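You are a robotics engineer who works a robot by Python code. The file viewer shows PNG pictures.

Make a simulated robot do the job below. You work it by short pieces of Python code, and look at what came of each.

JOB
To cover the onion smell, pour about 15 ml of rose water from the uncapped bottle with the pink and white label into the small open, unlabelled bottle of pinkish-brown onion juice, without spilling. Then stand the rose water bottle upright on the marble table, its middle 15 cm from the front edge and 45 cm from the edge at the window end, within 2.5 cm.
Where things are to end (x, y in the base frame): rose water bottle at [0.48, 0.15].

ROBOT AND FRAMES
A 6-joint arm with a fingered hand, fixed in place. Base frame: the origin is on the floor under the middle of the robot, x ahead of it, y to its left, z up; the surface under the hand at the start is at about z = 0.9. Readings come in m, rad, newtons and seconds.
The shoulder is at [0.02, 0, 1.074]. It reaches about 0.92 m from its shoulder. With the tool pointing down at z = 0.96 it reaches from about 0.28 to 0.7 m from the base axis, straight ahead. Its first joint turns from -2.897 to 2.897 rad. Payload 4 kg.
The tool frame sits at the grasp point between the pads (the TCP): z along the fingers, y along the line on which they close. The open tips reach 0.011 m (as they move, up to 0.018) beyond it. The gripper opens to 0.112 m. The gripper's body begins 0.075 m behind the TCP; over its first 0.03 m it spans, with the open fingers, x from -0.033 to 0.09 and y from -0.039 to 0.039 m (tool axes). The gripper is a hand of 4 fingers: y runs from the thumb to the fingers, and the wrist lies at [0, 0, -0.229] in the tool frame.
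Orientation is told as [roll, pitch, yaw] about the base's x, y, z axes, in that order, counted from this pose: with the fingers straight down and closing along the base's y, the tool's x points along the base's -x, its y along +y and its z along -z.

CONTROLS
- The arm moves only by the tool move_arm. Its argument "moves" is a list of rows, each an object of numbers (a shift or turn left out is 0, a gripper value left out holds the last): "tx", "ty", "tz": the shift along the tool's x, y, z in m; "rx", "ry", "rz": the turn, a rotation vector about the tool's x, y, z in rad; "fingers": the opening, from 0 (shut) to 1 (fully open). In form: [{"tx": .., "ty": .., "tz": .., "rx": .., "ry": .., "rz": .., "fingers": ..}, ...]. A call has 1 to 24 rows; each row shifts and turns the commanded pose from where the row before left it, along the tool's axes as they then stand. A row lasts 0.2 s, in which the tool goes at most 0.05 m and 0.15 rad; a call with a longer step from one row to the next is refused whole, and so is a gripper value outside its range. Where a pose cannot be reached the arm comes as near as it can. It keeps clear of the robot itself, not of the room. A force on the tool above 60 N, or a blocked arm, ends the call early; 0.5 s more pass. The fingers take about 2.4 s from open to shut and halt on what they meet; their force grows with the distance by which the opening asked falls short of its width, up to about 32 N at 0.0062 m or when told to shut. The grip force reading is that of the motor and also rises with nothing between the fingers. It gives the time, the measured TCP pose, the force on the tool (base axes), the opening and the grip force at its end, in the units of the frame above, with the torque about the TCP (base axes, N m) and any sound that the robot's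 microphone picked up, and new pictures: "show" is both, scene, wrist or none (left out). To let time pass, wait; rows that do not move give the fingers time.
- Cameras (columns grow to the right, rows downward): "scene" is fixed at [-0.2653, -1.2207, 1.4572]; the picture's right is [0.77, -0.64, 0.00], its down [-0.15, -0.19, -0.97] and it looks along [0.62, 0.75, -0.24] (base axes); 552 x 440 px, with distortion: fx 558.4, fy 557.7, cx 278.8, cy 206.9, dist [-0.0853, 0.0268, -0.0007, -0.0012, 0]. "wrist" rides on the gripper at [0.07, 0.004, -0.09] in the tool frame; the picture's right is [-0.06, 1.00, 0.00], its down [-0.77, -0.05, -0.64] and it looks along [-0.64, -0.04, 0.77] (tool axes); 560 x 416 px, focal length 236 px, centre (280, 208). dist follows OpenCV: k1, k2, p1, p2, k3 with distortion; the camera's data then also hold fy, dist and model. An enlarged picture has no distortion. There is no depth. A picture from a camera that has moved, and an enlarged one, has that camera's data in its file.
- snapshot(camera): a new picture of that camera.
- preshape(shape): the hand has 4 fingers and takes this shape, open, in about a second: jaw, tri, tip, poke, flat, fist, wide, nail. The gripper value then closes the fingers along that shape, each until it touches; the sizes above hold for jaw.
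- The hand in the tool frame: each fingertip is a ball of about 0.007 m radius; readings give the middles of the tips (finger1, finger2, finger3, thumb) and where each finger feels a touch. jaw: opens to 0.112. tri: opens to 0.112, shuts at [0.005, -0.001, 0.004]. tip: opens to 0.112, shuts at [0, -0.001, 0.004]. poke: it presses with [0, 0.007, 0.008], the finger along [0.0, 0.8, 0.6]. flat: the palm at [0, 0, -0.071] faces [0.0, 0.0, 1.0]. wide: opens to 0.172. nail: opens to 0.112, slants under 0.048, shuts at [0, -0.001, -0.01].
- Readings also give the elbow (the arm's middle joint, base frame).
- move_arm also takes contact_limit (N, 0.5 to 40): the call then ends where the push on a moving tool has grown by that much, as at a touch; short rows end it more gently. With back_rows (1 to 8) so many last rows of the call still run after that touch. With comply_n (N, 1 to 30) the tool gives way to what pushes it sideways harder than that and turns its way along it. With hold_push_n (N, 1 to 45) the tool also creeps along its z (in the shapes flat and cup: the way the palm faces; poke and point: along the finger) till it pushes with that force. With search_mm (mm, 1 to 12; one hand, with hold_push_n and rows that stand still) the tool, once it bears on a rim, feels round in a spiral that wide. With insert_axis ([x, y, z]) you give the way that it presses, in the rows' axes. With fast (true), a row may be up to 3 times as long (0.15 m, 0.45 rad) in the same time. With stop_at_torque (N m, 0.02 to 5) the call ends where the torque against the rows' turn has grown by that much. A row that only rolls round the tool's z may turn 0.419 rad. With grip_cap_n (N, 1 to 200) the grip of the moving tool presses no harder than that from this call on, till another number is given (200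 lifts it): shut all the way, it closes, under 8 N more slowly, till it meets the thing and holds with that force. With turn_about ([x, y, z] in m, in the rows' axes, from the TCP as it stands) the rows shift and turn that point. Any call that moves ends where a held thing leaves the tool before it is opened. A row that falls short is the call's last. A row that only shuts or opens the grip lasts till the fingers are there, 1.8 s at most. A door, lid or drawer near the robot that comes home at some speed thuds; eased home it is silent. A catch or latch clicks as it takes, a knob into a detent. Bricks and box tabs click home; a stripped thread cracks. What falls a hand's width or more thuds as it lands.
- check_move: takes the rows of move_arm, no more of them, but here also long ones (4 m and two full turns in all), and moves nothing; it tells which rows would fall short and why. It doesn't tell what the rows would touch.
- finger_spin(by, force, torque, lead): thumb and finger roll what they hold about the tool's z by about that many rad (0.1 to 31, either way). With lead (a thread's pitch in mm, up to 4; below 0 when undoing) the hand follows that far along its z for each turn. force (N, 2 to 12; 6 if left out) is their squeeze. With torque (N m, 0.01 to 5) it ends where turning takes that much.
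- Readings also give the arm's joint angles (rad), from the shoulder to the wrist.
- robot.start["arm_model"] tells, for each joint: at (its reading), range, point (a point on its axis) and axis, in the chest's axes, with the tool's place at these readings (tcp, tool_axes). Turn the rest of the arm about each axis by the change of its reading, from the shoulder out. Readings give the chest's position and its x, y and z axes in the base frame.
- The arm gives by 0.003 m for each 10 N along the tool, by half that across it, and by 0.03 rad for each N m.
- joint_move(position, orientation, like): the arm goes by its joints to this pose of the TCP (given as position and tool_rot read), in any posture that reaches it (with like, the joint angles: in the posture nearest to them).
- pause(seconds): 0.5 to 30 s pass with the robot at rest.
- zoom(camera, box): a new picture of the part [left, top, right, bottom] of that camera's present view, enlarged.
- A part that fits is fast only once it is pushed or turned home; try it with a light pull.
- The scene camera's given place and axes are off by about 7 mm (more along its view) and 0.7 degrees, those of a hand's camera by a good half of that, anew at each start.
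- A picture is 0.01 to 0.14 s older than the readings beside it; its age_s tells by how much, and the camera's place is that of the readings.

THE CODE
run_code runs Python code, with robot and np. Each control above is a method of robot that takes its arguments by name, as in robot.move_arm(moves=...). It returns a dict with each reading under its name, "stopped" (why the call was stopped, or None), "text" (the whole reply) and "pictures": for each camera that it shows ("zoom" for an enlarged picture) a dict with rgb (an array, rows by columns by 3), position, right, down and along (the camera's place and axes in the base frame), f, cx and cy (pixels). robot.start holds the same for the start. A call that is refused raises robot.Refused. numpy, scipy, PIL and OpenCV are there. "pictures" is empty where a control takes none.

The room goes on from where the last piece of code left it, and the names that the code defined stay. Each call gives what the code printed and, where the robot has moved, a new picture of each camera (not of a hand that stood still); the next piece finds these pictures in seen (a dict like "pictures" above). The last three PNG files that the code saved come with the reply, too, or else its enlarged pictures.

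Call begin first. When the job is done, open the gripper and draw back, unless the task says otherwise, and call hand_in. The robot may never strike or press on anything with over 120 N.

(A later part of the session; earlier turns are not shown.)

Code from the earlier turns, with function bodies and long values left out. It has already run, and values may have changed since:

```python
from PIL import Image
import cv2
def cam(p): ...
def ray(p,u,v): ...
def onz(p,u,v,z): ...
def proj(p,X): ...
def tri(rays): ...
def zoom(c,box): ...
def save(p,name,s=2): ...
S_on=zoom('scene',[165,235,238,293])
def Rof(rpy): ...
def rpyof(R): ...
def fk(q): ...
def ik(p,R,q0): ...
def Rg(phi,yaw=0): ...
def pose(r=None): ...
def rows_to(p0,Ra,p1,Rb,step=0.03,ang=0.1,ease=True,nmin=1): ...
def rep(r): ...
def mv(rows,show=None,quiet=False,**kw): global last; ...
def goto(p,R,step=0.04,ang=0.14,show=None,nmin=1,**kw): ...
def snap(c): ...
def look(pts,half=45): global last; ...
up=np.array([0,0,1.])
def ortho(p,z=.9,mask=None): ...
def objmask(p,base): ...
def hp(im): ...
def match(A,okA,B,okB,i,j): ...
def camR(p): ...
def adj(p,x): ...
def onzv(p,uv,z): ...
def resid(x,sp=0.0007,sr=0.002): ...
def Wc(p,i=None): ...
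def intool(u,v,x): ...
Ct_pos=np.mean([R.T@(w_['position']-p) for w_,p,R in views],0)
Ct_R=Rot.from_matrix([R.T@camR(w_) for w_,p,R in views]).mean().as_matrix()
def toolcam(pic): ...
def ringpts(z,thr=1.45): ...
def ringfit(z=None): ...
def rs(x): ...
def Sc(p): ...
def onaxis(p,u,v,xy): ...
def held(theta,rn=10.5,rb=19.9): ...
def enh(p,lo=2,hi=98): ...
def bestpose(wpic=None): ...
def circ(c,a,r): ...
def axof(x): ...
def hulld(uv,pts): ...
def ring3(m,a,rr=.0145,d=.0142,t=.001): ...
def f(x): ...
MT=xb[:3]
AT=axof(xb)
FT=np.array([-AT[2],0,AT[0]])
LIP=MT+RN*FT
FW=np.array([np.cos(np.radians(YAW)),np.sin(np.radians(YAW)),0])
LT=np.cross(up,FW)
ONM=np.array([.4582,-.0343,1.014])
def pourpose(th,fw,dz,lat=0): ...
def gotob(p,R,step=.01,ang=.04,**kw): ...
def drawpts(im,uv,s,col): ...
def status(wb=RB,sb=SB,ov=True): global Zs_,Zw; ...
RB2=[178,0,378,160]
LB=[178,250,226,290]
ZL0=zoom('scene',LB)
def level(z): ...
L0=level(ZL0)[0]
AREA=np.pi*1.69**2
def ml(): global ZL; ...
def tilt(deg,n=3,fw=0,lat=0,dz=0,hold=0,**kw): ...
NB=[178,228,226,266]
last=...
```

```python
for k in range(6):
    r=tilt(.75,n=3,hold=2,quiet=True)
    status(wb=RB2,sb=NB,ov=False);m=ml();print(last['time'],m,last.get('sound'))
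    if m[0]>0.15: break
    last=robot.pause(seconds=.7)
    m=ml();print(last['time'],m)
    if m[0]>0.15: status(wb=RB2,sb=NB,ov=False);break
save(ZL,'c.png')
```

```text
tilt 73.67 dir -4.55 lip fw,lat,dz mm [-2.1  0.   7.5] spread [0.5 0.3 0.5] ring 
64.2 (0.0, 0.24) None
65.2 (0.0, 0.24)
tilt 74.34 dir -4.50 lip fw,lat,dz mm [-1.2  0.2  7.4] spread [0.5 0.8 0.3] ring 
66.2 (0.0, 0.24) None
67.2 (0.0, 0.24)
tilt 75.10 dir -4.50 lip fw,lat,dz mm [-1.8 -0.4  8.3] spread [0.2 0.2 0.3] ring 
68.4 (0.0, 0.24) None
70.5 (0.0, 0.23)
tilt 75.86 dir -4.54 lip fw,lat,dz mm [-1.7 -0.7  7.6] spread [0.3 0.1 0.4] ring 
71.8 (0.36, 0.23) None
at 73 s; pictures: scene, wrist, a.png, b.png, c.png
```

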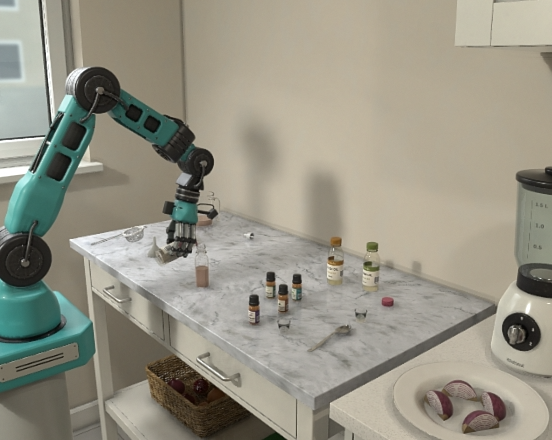

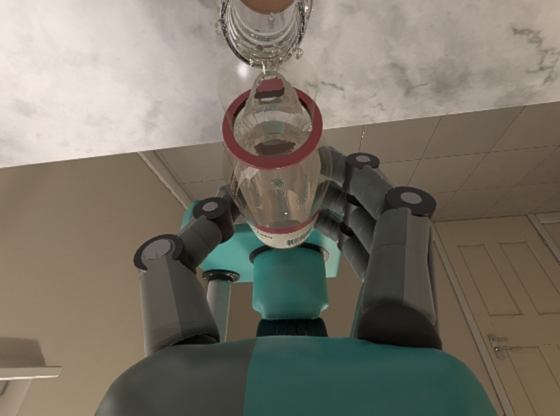

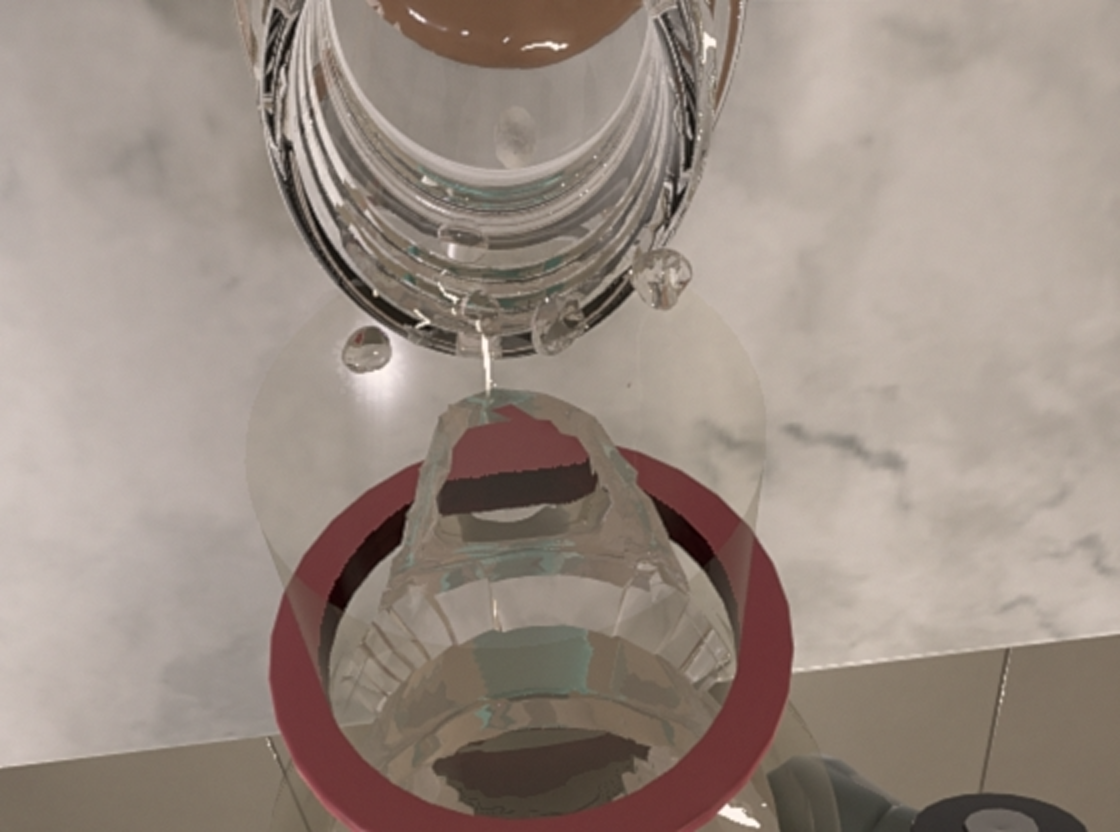

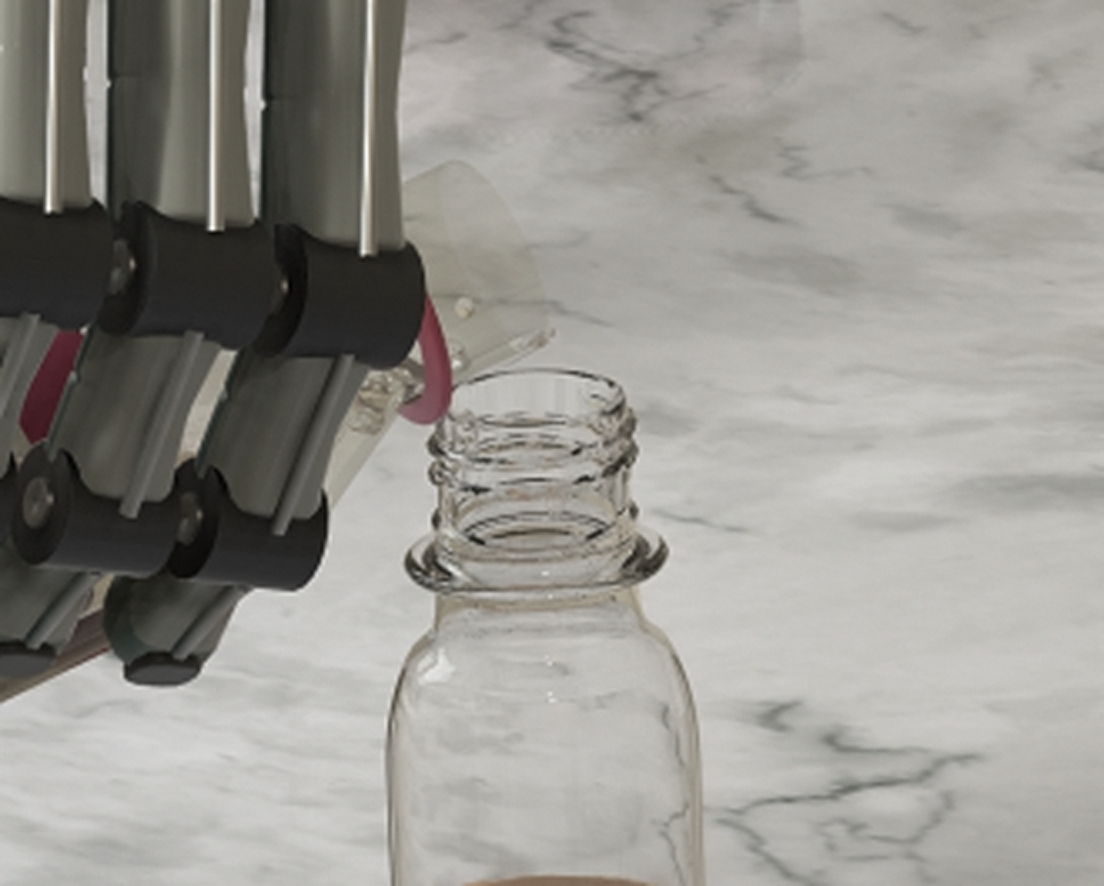

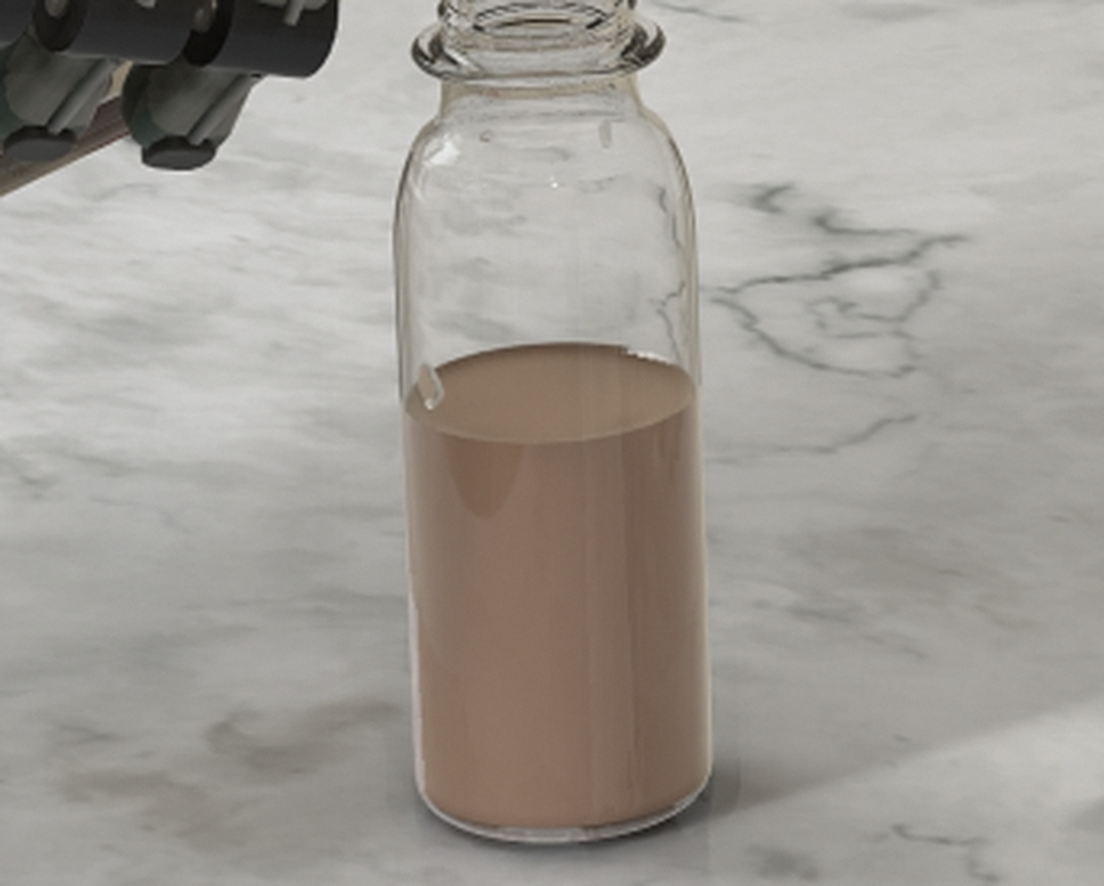

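```python
A1=zoom('scene',[186,232,216,256]);B1=zoom('wrist',[205,10,335,110]);A2=zoom('scene',[186,232,216,256])
r=tilt(-2.5,n=3,hold=2)
print(ml())
C1=zoom('scene',[165,255,245,305])
save(np.hstack([A1['rgb'],A2['rgb']]),'a.png',1.5);save(B1,'b.png');save(C1,'c.png')
```

```text
t 74.9 pos [ 0.3827 -0.0303  1.0129] pitch 104.38 y-axis [-0.0785 -0.9969  0.    ] F [-0.5, -0.3, -1.6] w 0.0341 gf 14.2 stop None q [0.082, 0.386, 0.0, 1.965, 0.0, 1.042, 1.567]
(0.54, 0.24)
at 75 s; pictures: scene, wrist, a.png, b.png, c.png
```

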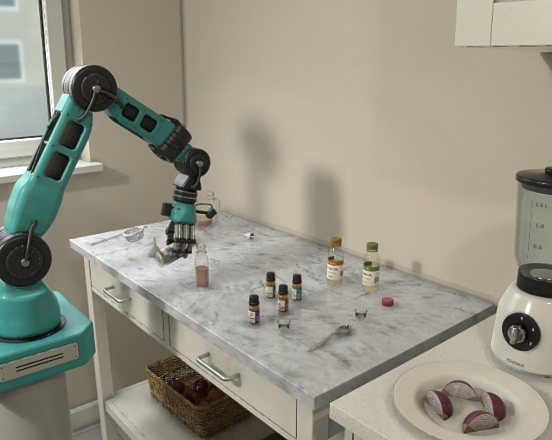

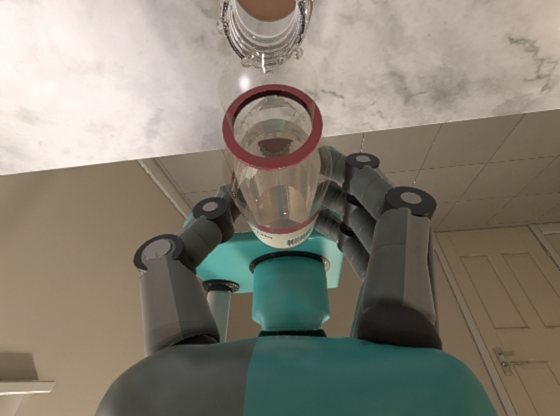

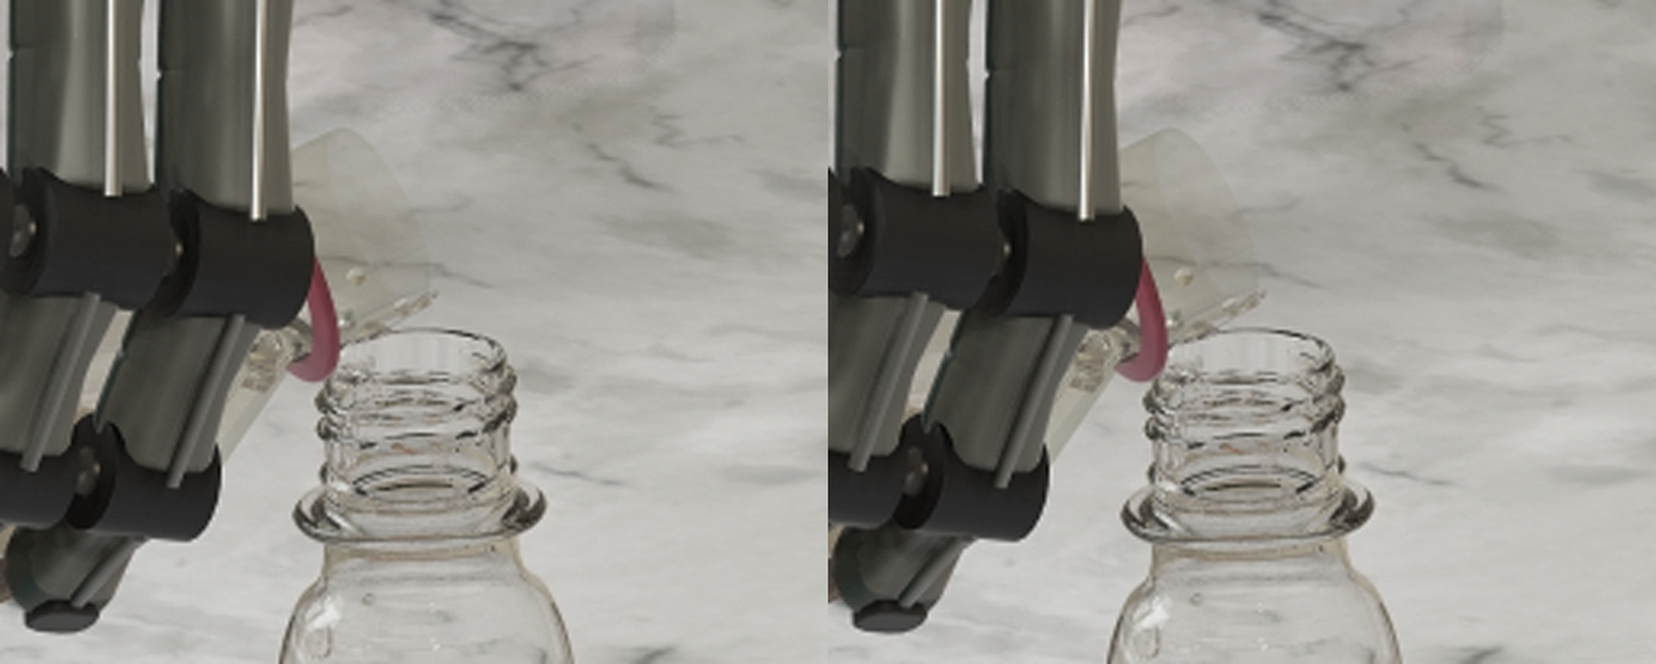

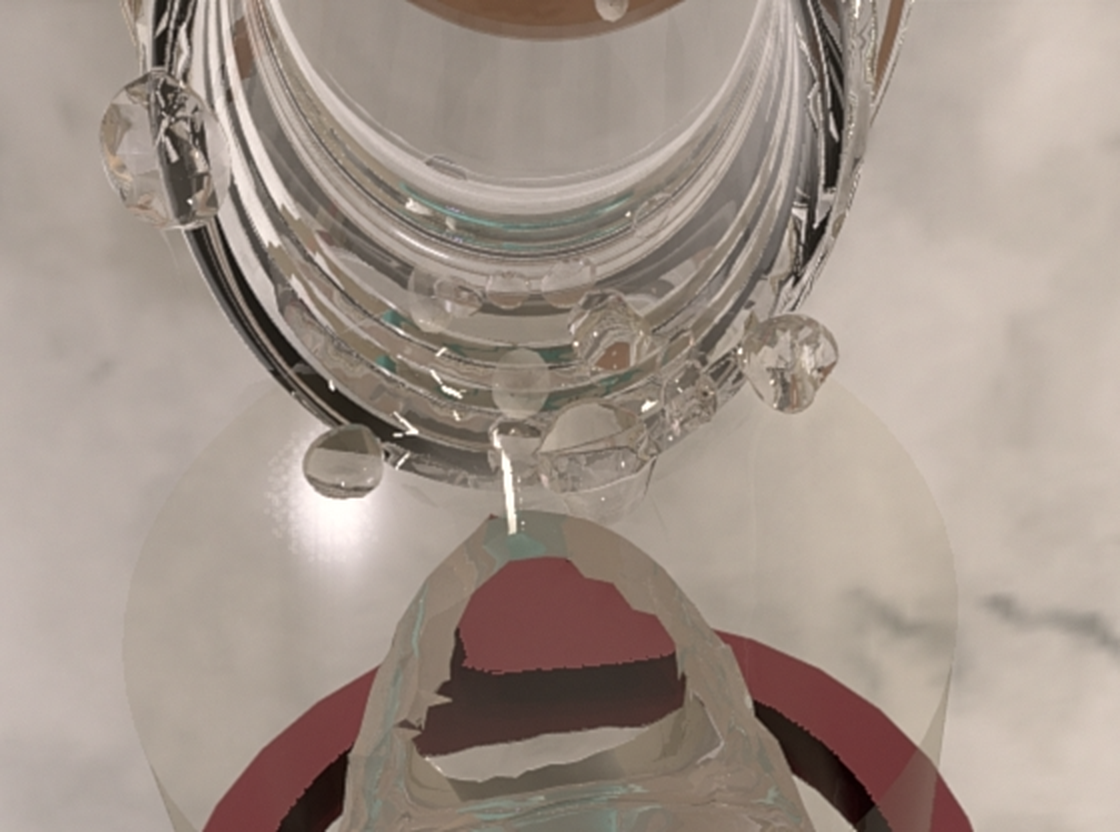

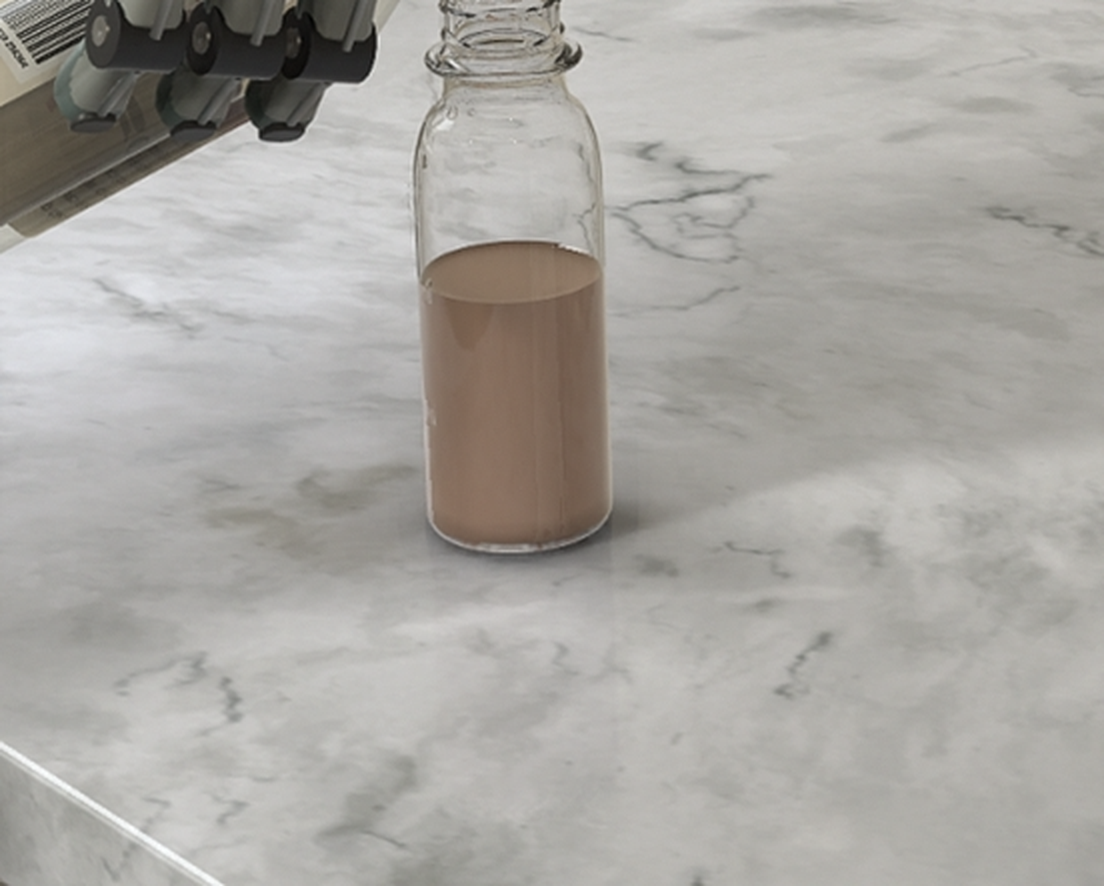

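```python
def crop(p,box,s):
    a=p['rgb'][box[1]:box[3],box[0]:box[2]];return cv2.resize(enh({'rgb':a},1,99.7),None,fx=s,fy=s,interpolation=cv2.INTER_CUBIC)
A3=zoom('scene',[186,232,216,256]);B3=zoom('wrist',[205,10,335,110])
bx=[170,140,380,400]
Image.fromarray(np.hstack([crop(A1,bx,3.5),crop(A3,bx,3.5)])).save('a.png')
save(B3,'b.png')
C3=zoom('scene',[180,262,224,296]);save(C3,'c.png')
print(ml(),last['time'])
```

```text
(0.54, 0.24) 74.9
at 76 s; pictures: a.png, b.png, c.png
```

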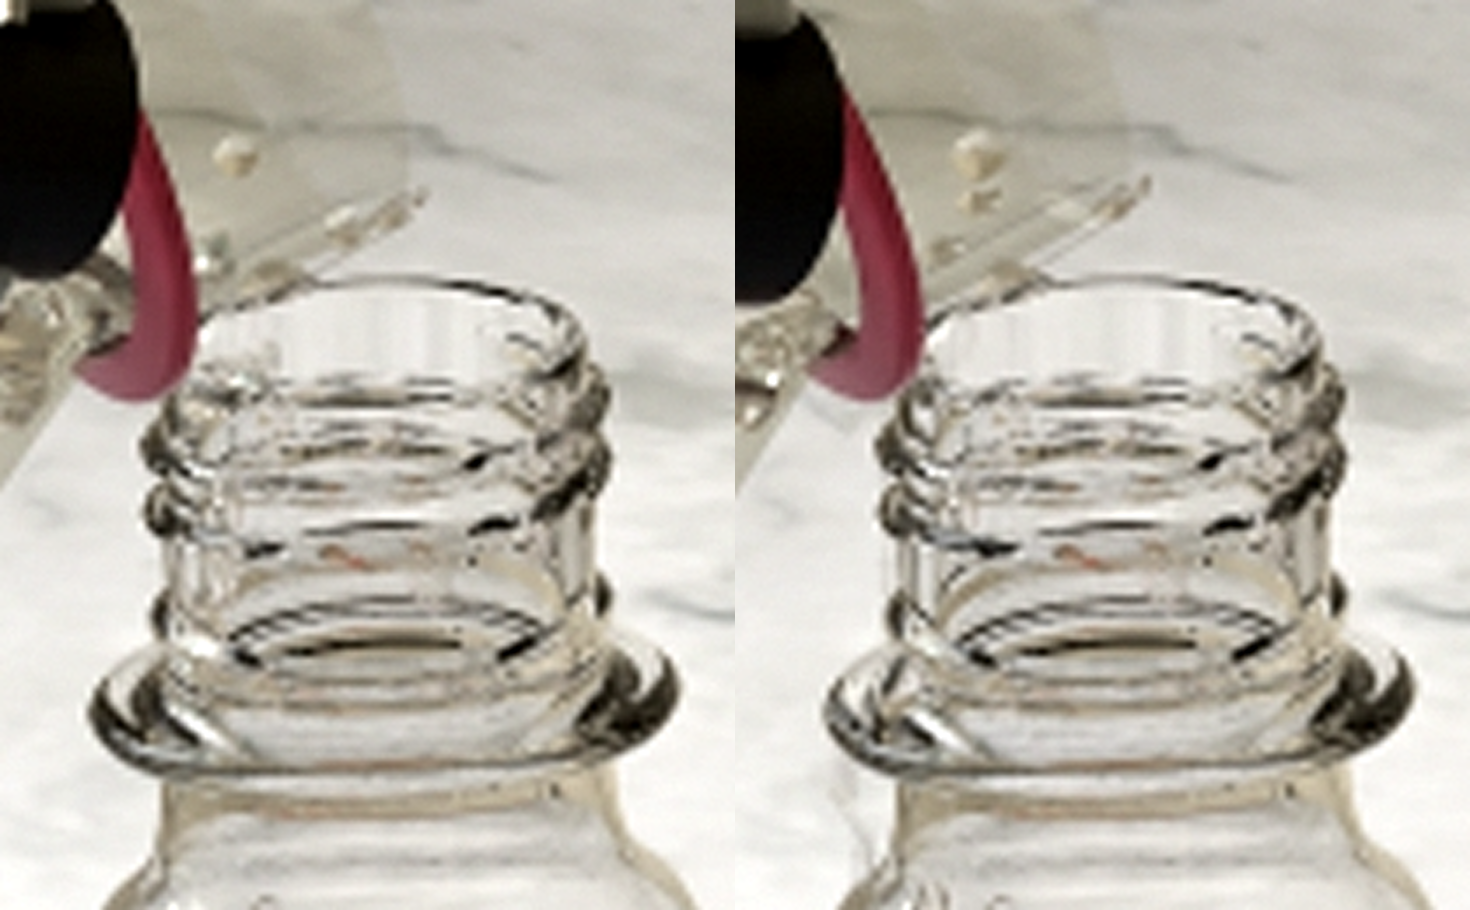

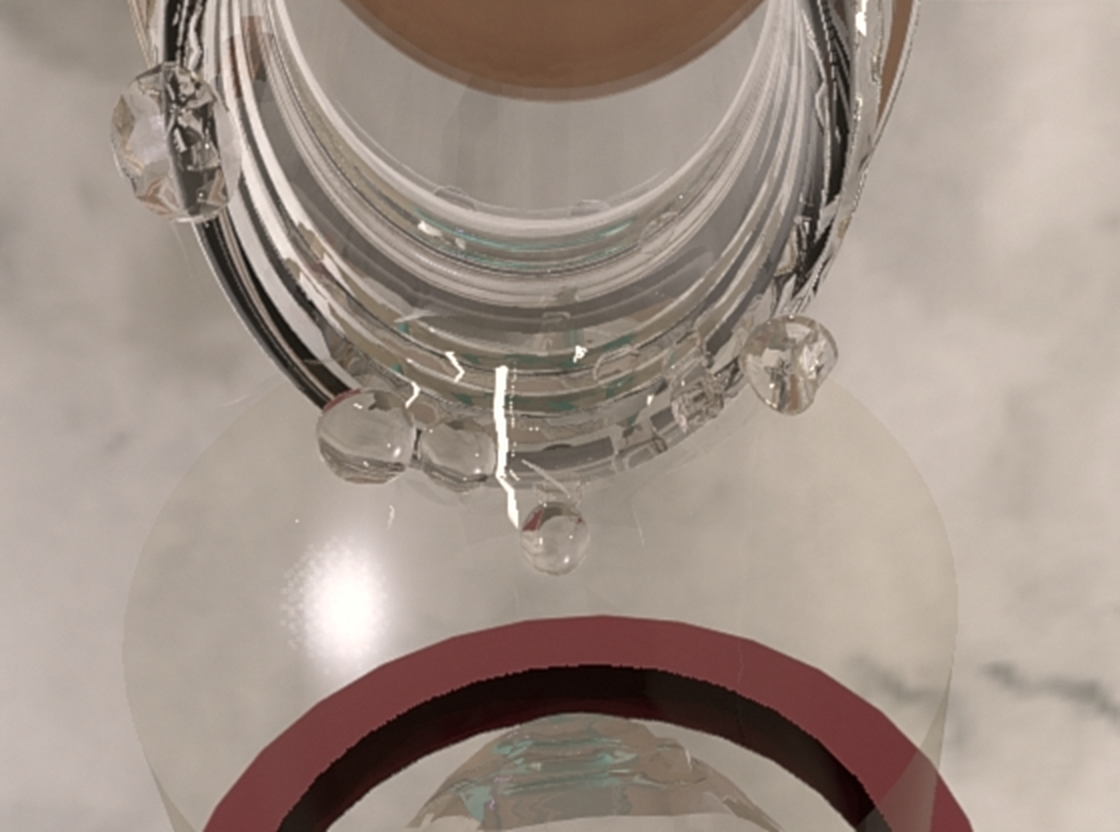

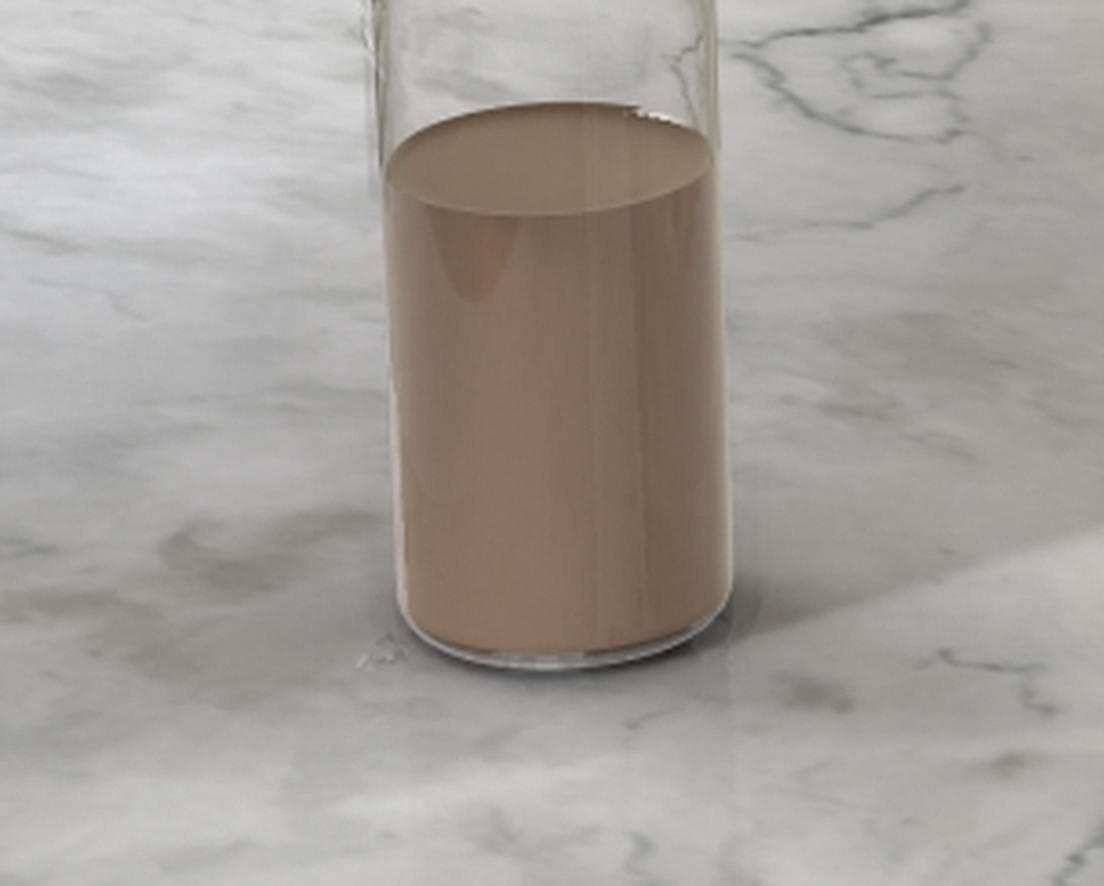

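```python
def picpose(wp):
    Rw=camR(wp)@Ct_R.T;return wp['position']-Rw@Ct_pos,Rw
def rel(P): return (np.array([(P-ONM)@FW,(P-ONM)@LT,(P-ONM)[2]])*1000).round(1)
p,R=picpose(B1);print('lip',rel(p+R@LIP))
im=crop(A1,bx,4);sc=Sc(A1)
def put(im,uv,t,col,o=(0,0),s=1):
    u,v=(uv-np.array(o))*s;cv2.circle(im,(int(u),int(v)),3,col,-1);cv2.putText(im,t,(int(u)+3,int(v)+14),0,.45,col,1)
for k in range(0,16,3): put(im,proj(sc,p+R@(LIP-k/1000*AT)),str(k),(0,0,255),bx[:2],4)
for k in(-11,-5,0,5,11): put(im,proj(sc,ONM+k/1000*FW),str(k),(0,140,0),bx[:2],4)
Image.fromarray(im).save('a.png')
im=cv2.resize(B1['rgb'],None,fx=2,fy=2);wc=Wc(B1)
for k in range(0,16,3): put(im,proj(wc,p+R@(LIP-k/1000*AT)),str(k),(0,0,255),s=2)
for k in(-11,-9,-5,0): put(im,proj(wc,ONM+k/1000*FW),str(k),(0,140,0),s=2)
Image.fromarray(im).save('b.png')
for s_,w_ in[((236,155),(345,462)),((210,262),(790,362)),((290,280),(165,150)),((345,220),(610,335)),((240,370),(595,450)),((410,200),(570,280))]:
    X,e=tri([ray(sc,bx[0]+s_[0]/3.5,bx[1]+s_[1]/3.5),ray(wc,w_[0]/2,w_[1]/2)]);print(s_,rel(X),np.round(e[0]*2000,1))
```

```text
lip [-1.2 -0.5  8.1]
(236, 155) [-4.5  5.4  9.8] 0.7
(210, 262) [-7.7 -6.3  6.6] 8.8
(290, 280) [ 0.8 10.6  0.8] 0.4
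(345, 220) [-2.4 -2.7  8. ] 1.1
(240, 370) [-8.5 -2.   1.2] 0.4
(410, 200) [ 0.4 -2.3  8.8] 1.1
at 76 s; pictures: a.png, b.png
```

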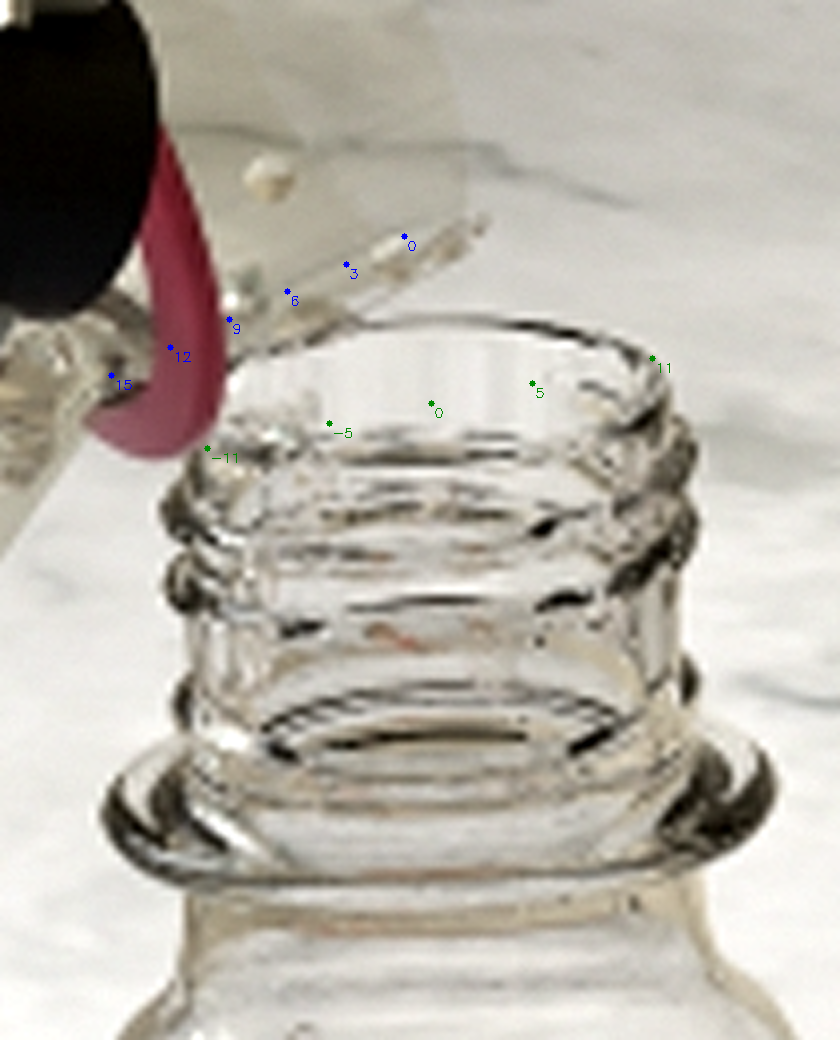

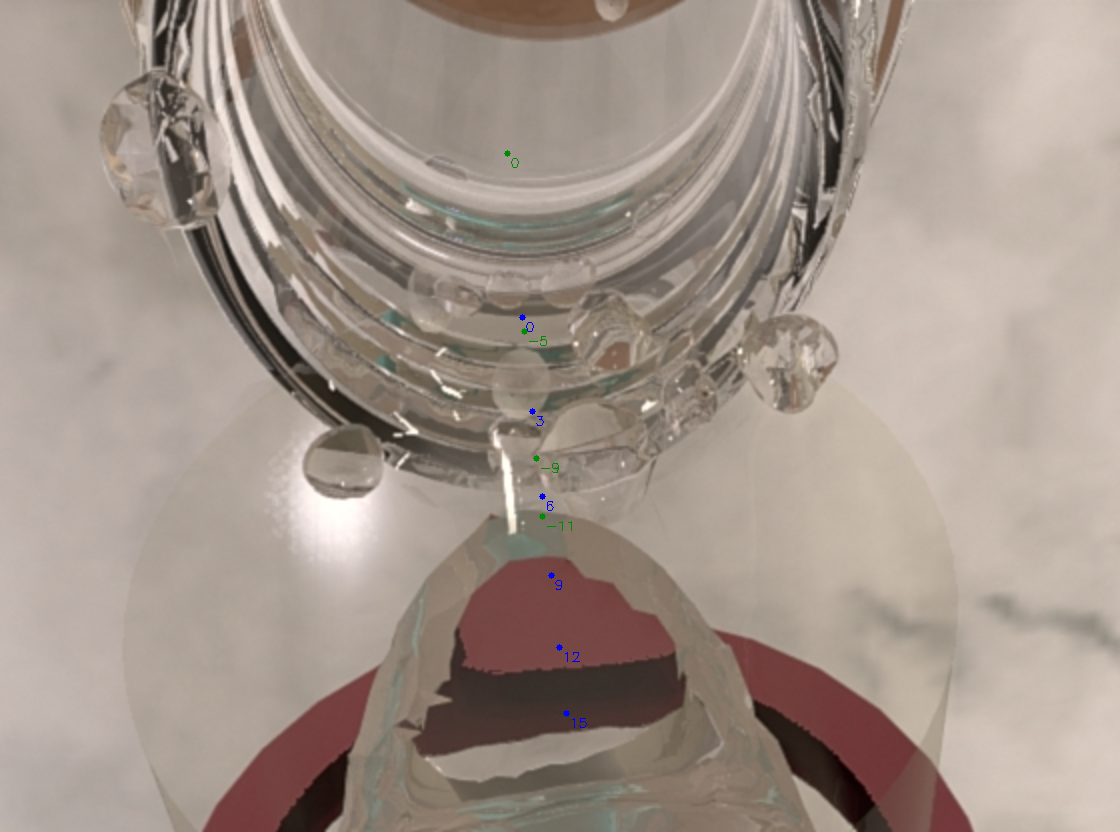

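```python
PIV=MT-.0150*AT+.0144*FT
def tilt(deg,n=3,fw=0,lat=0,dz=0,hold=0,**kw):
    p,R=pose();d=R.T@(fw*FW+lat*LT+dz*up)/1000/n
    rows=[dict(tx=float(d[0]),ty=float(d[1]),tz=float(d[2]),ry=float(-np.radians(deg)/n)) for _ in range(n)]+[{}]*hold
    return mv(rows,turn_about=[float(v) for v in PIV],**kw)
r=tilt(0,n=2,dz=1.8,hold=1)
r=tilt(0,n=8,fw=4.8,lat=.6,hold=2)
last=robot.pause(seconds=2)
CB=[186,232,216,256];WB=[195,0,345,115]
p,R=status(wb=WB,sb=CB,ov=True);print('ring bottom',rel(p+R@PIV),ml())
Image.fromarray(np.hstack([C3['rgb'],zoom('scene',[180,262,224,296])['rgb']])).resize((1656,664)).save('c.png')
```

```text
t 76.5 pos [ 0.3848 -0.0307  1.0138] pitch 104.38 y-axis [-0.0785 -0.9969  0.    ] F [-0.4, 0.0, -1.6] w 0.0341 gf 14.2 stop None q [0.082, 0.384, 0.0, 1.962, 0.0, 1.045, 1.566]
t 78.6 pos [ 0.3875 -0.029   1.0157] pitch 104.38 y-axis [-0.0785 -0.9969  0.    ] F [-0.4, -0.3, -0.7] w 0.0341 gf 13.7 stop None q [0.08, 0.393, 0.0, 1.946, 0.0, 1.052, 1.567]
tilt 73.30 dir -4.53 lip fw,lat,dz mm [2.2 0.5 9.8] spread [0.5 0.5 0.4] ring 
ring bottom [-11.3   0.6   2.6] (0.54, 0.24)
at 81 s; pictures: scene, wrist, a.png, b.png, c.png
```

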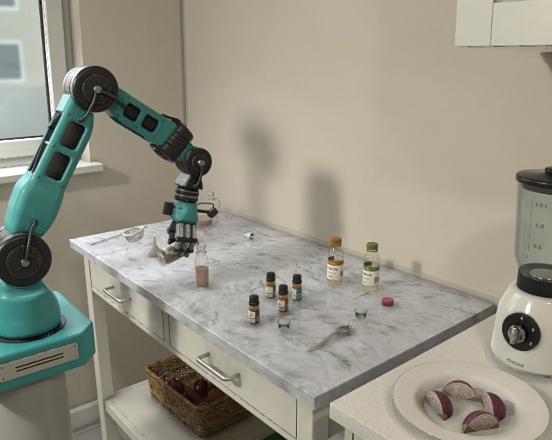

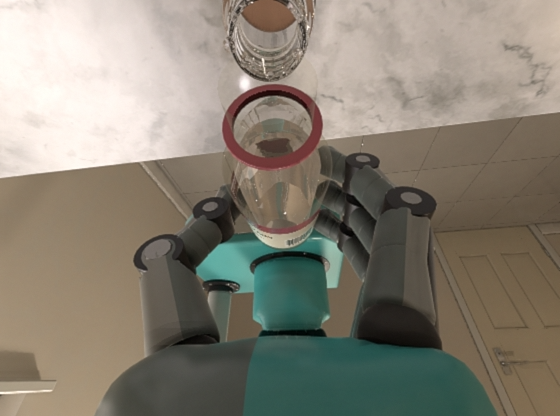

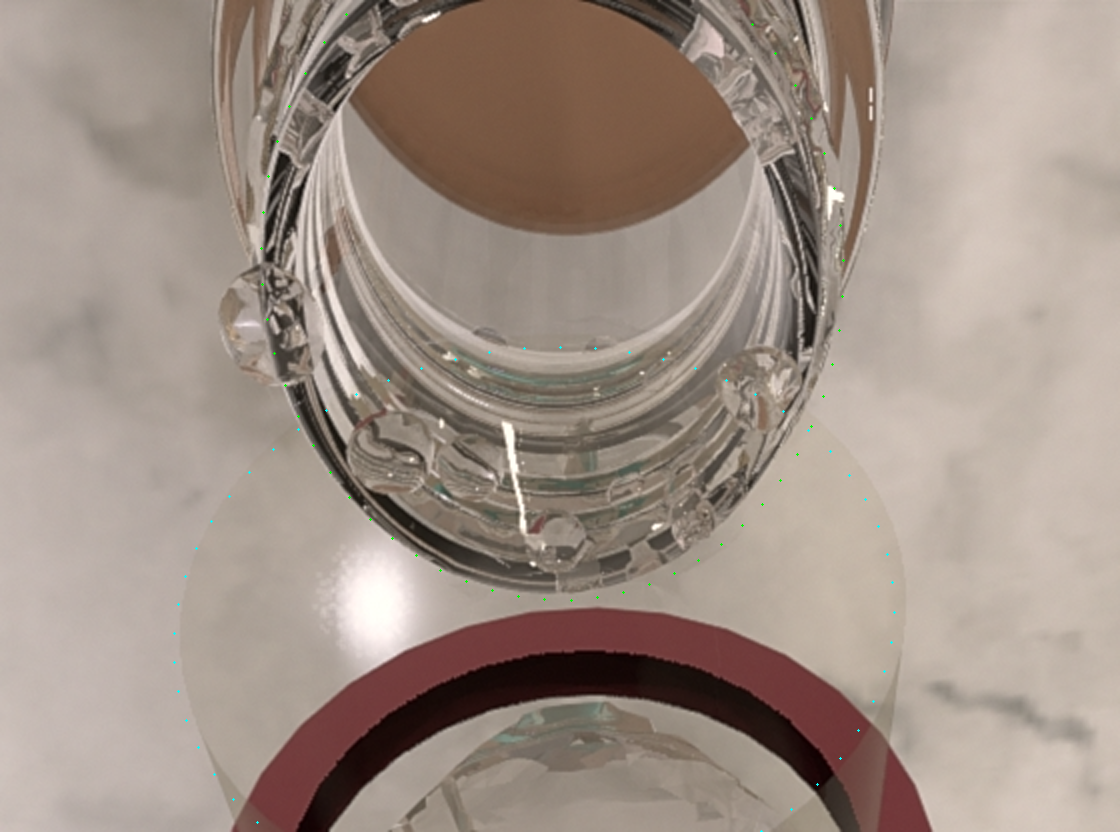

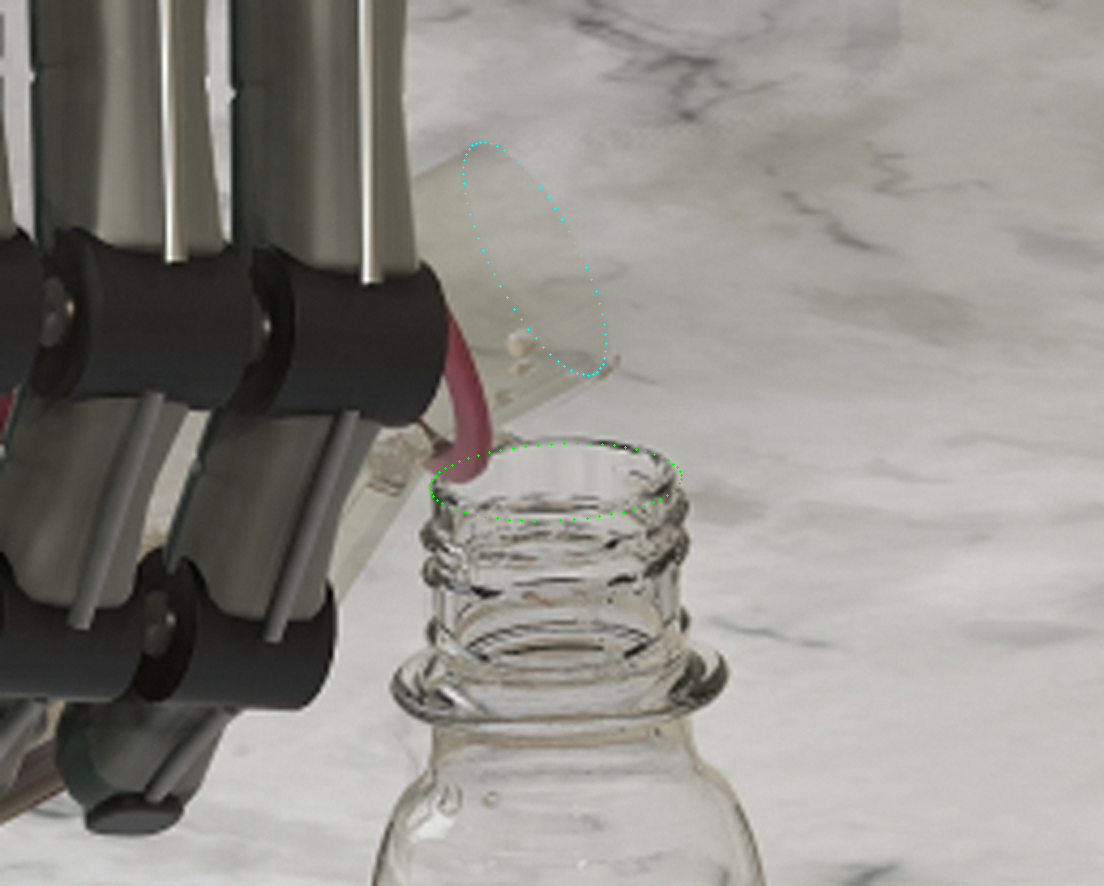

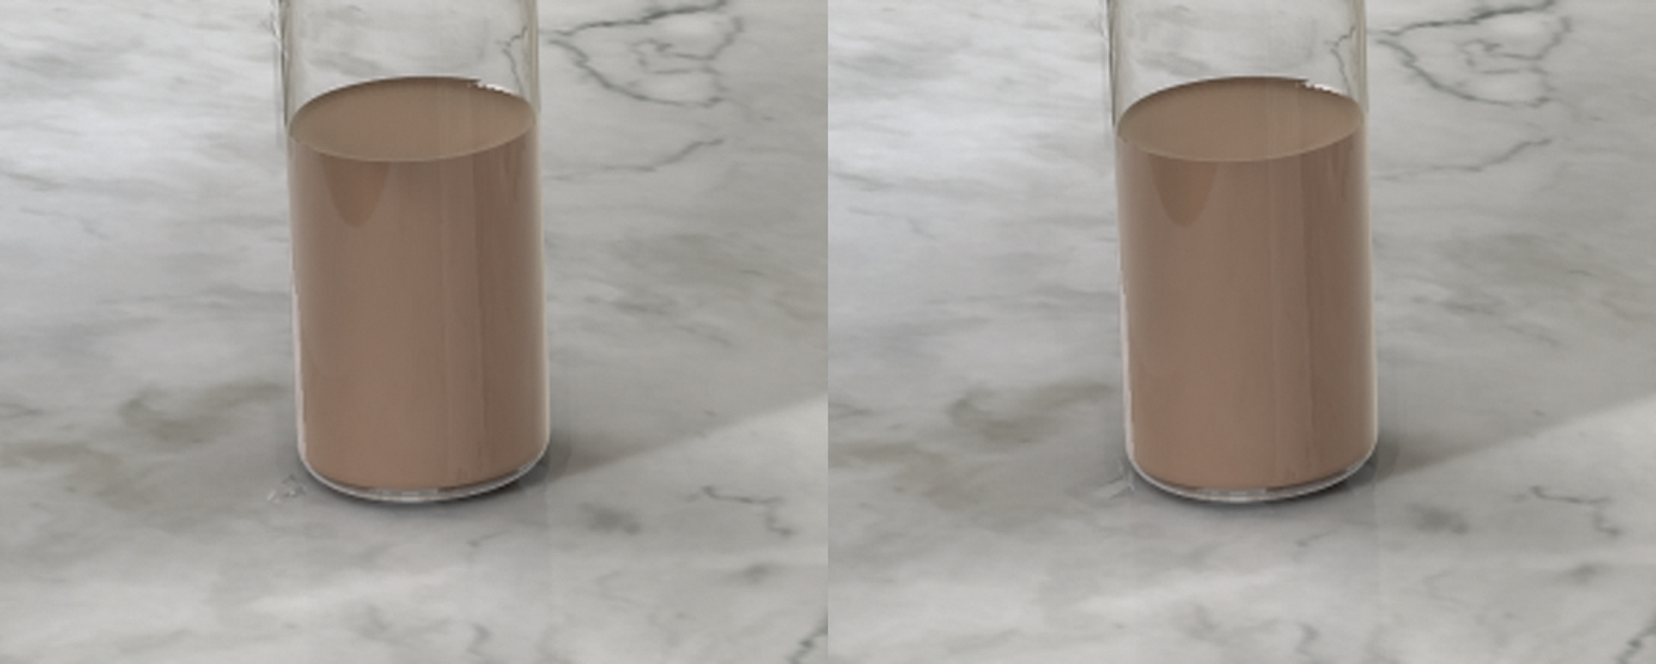

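```python
def film(n,dt=0):
    fr=[]
    for i in range(n):
        if dt: robot.pause(seconds=dt)
        r1=robot.zoom(camera='scene',box=[186,234,216,262]);r2=robot.zoom(camera='wrist',box=WB)
        fr.append((r1['pictures']['zoom'],r2['pictures']['zoom']))
    return fr
def sheet(fr):
    Image.fromarray(np.hstack([crop(a,[130,50,400,420],2) for a,b in fr])).save('a.png')
    Image.fromarray(np.hstack([cv2.resize(b['rgb'][:,100:460],None,fx=1.5,fy=1.5) for a,b in fr])).save('b.png')
r=tilt(1.3,n=4,fw=1.2,dz=-.4,hold=1)
r=tilt(2.0,n=3,hold=1)
fr=film(3,.5);print(ml())
p,R=picpose(fr[-1][1]);print('lip',rel(p+R@LIP))
r=tilt(-3,n=2,hold=3)
print(ml());sheet(fr)
Image.fromarray(np.hstack([ZL['rgb'],zoom('scene',[180,262,224,296])['rgb']])).resize((1656,664)).save('c.png')
```

```text
t 81.7 pos [ 0.3898 -0.0294  1.0147] pitch 105.41 y-axis [-0.0783 -0.9969 -0.0029] F [1.0, -0.7, 0.0] w 0.0341 gf 13.9 stop None q [0.084, 0.407, 0.0, 1.925, -0.005, 1.079, 1.569]
t 82.6 pos [ 0.3895 -0.0298  1.0166] pitch 107.59 y-axis [-0.0758 -0.9971 -0.001 ] F [0.1, 0.3, -1.5] w 0.0341 gf 13.5 stop None q [0.08, 0.426, 0.0, 1.894, 0.0, 1.129, 1.567]
(2.15, 0.22)
lip [4.8 0.9 7.5]
t 86.0 pos [ 0.3911 -0.0304  1.0152] pitch 104.73 y-axis [-0.0763 -0.9971 -0.0029] F [-0.9, 0.1, -1.4] w 0.0341 gf 14.2 stop None q [0.082, 0.403, 0.0, 1.932, -0.003, 1.063, 1.569]
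(2.24, 0.22)
at 86 s; pictures: scene, wrist, a.png, b.png, c.png
```

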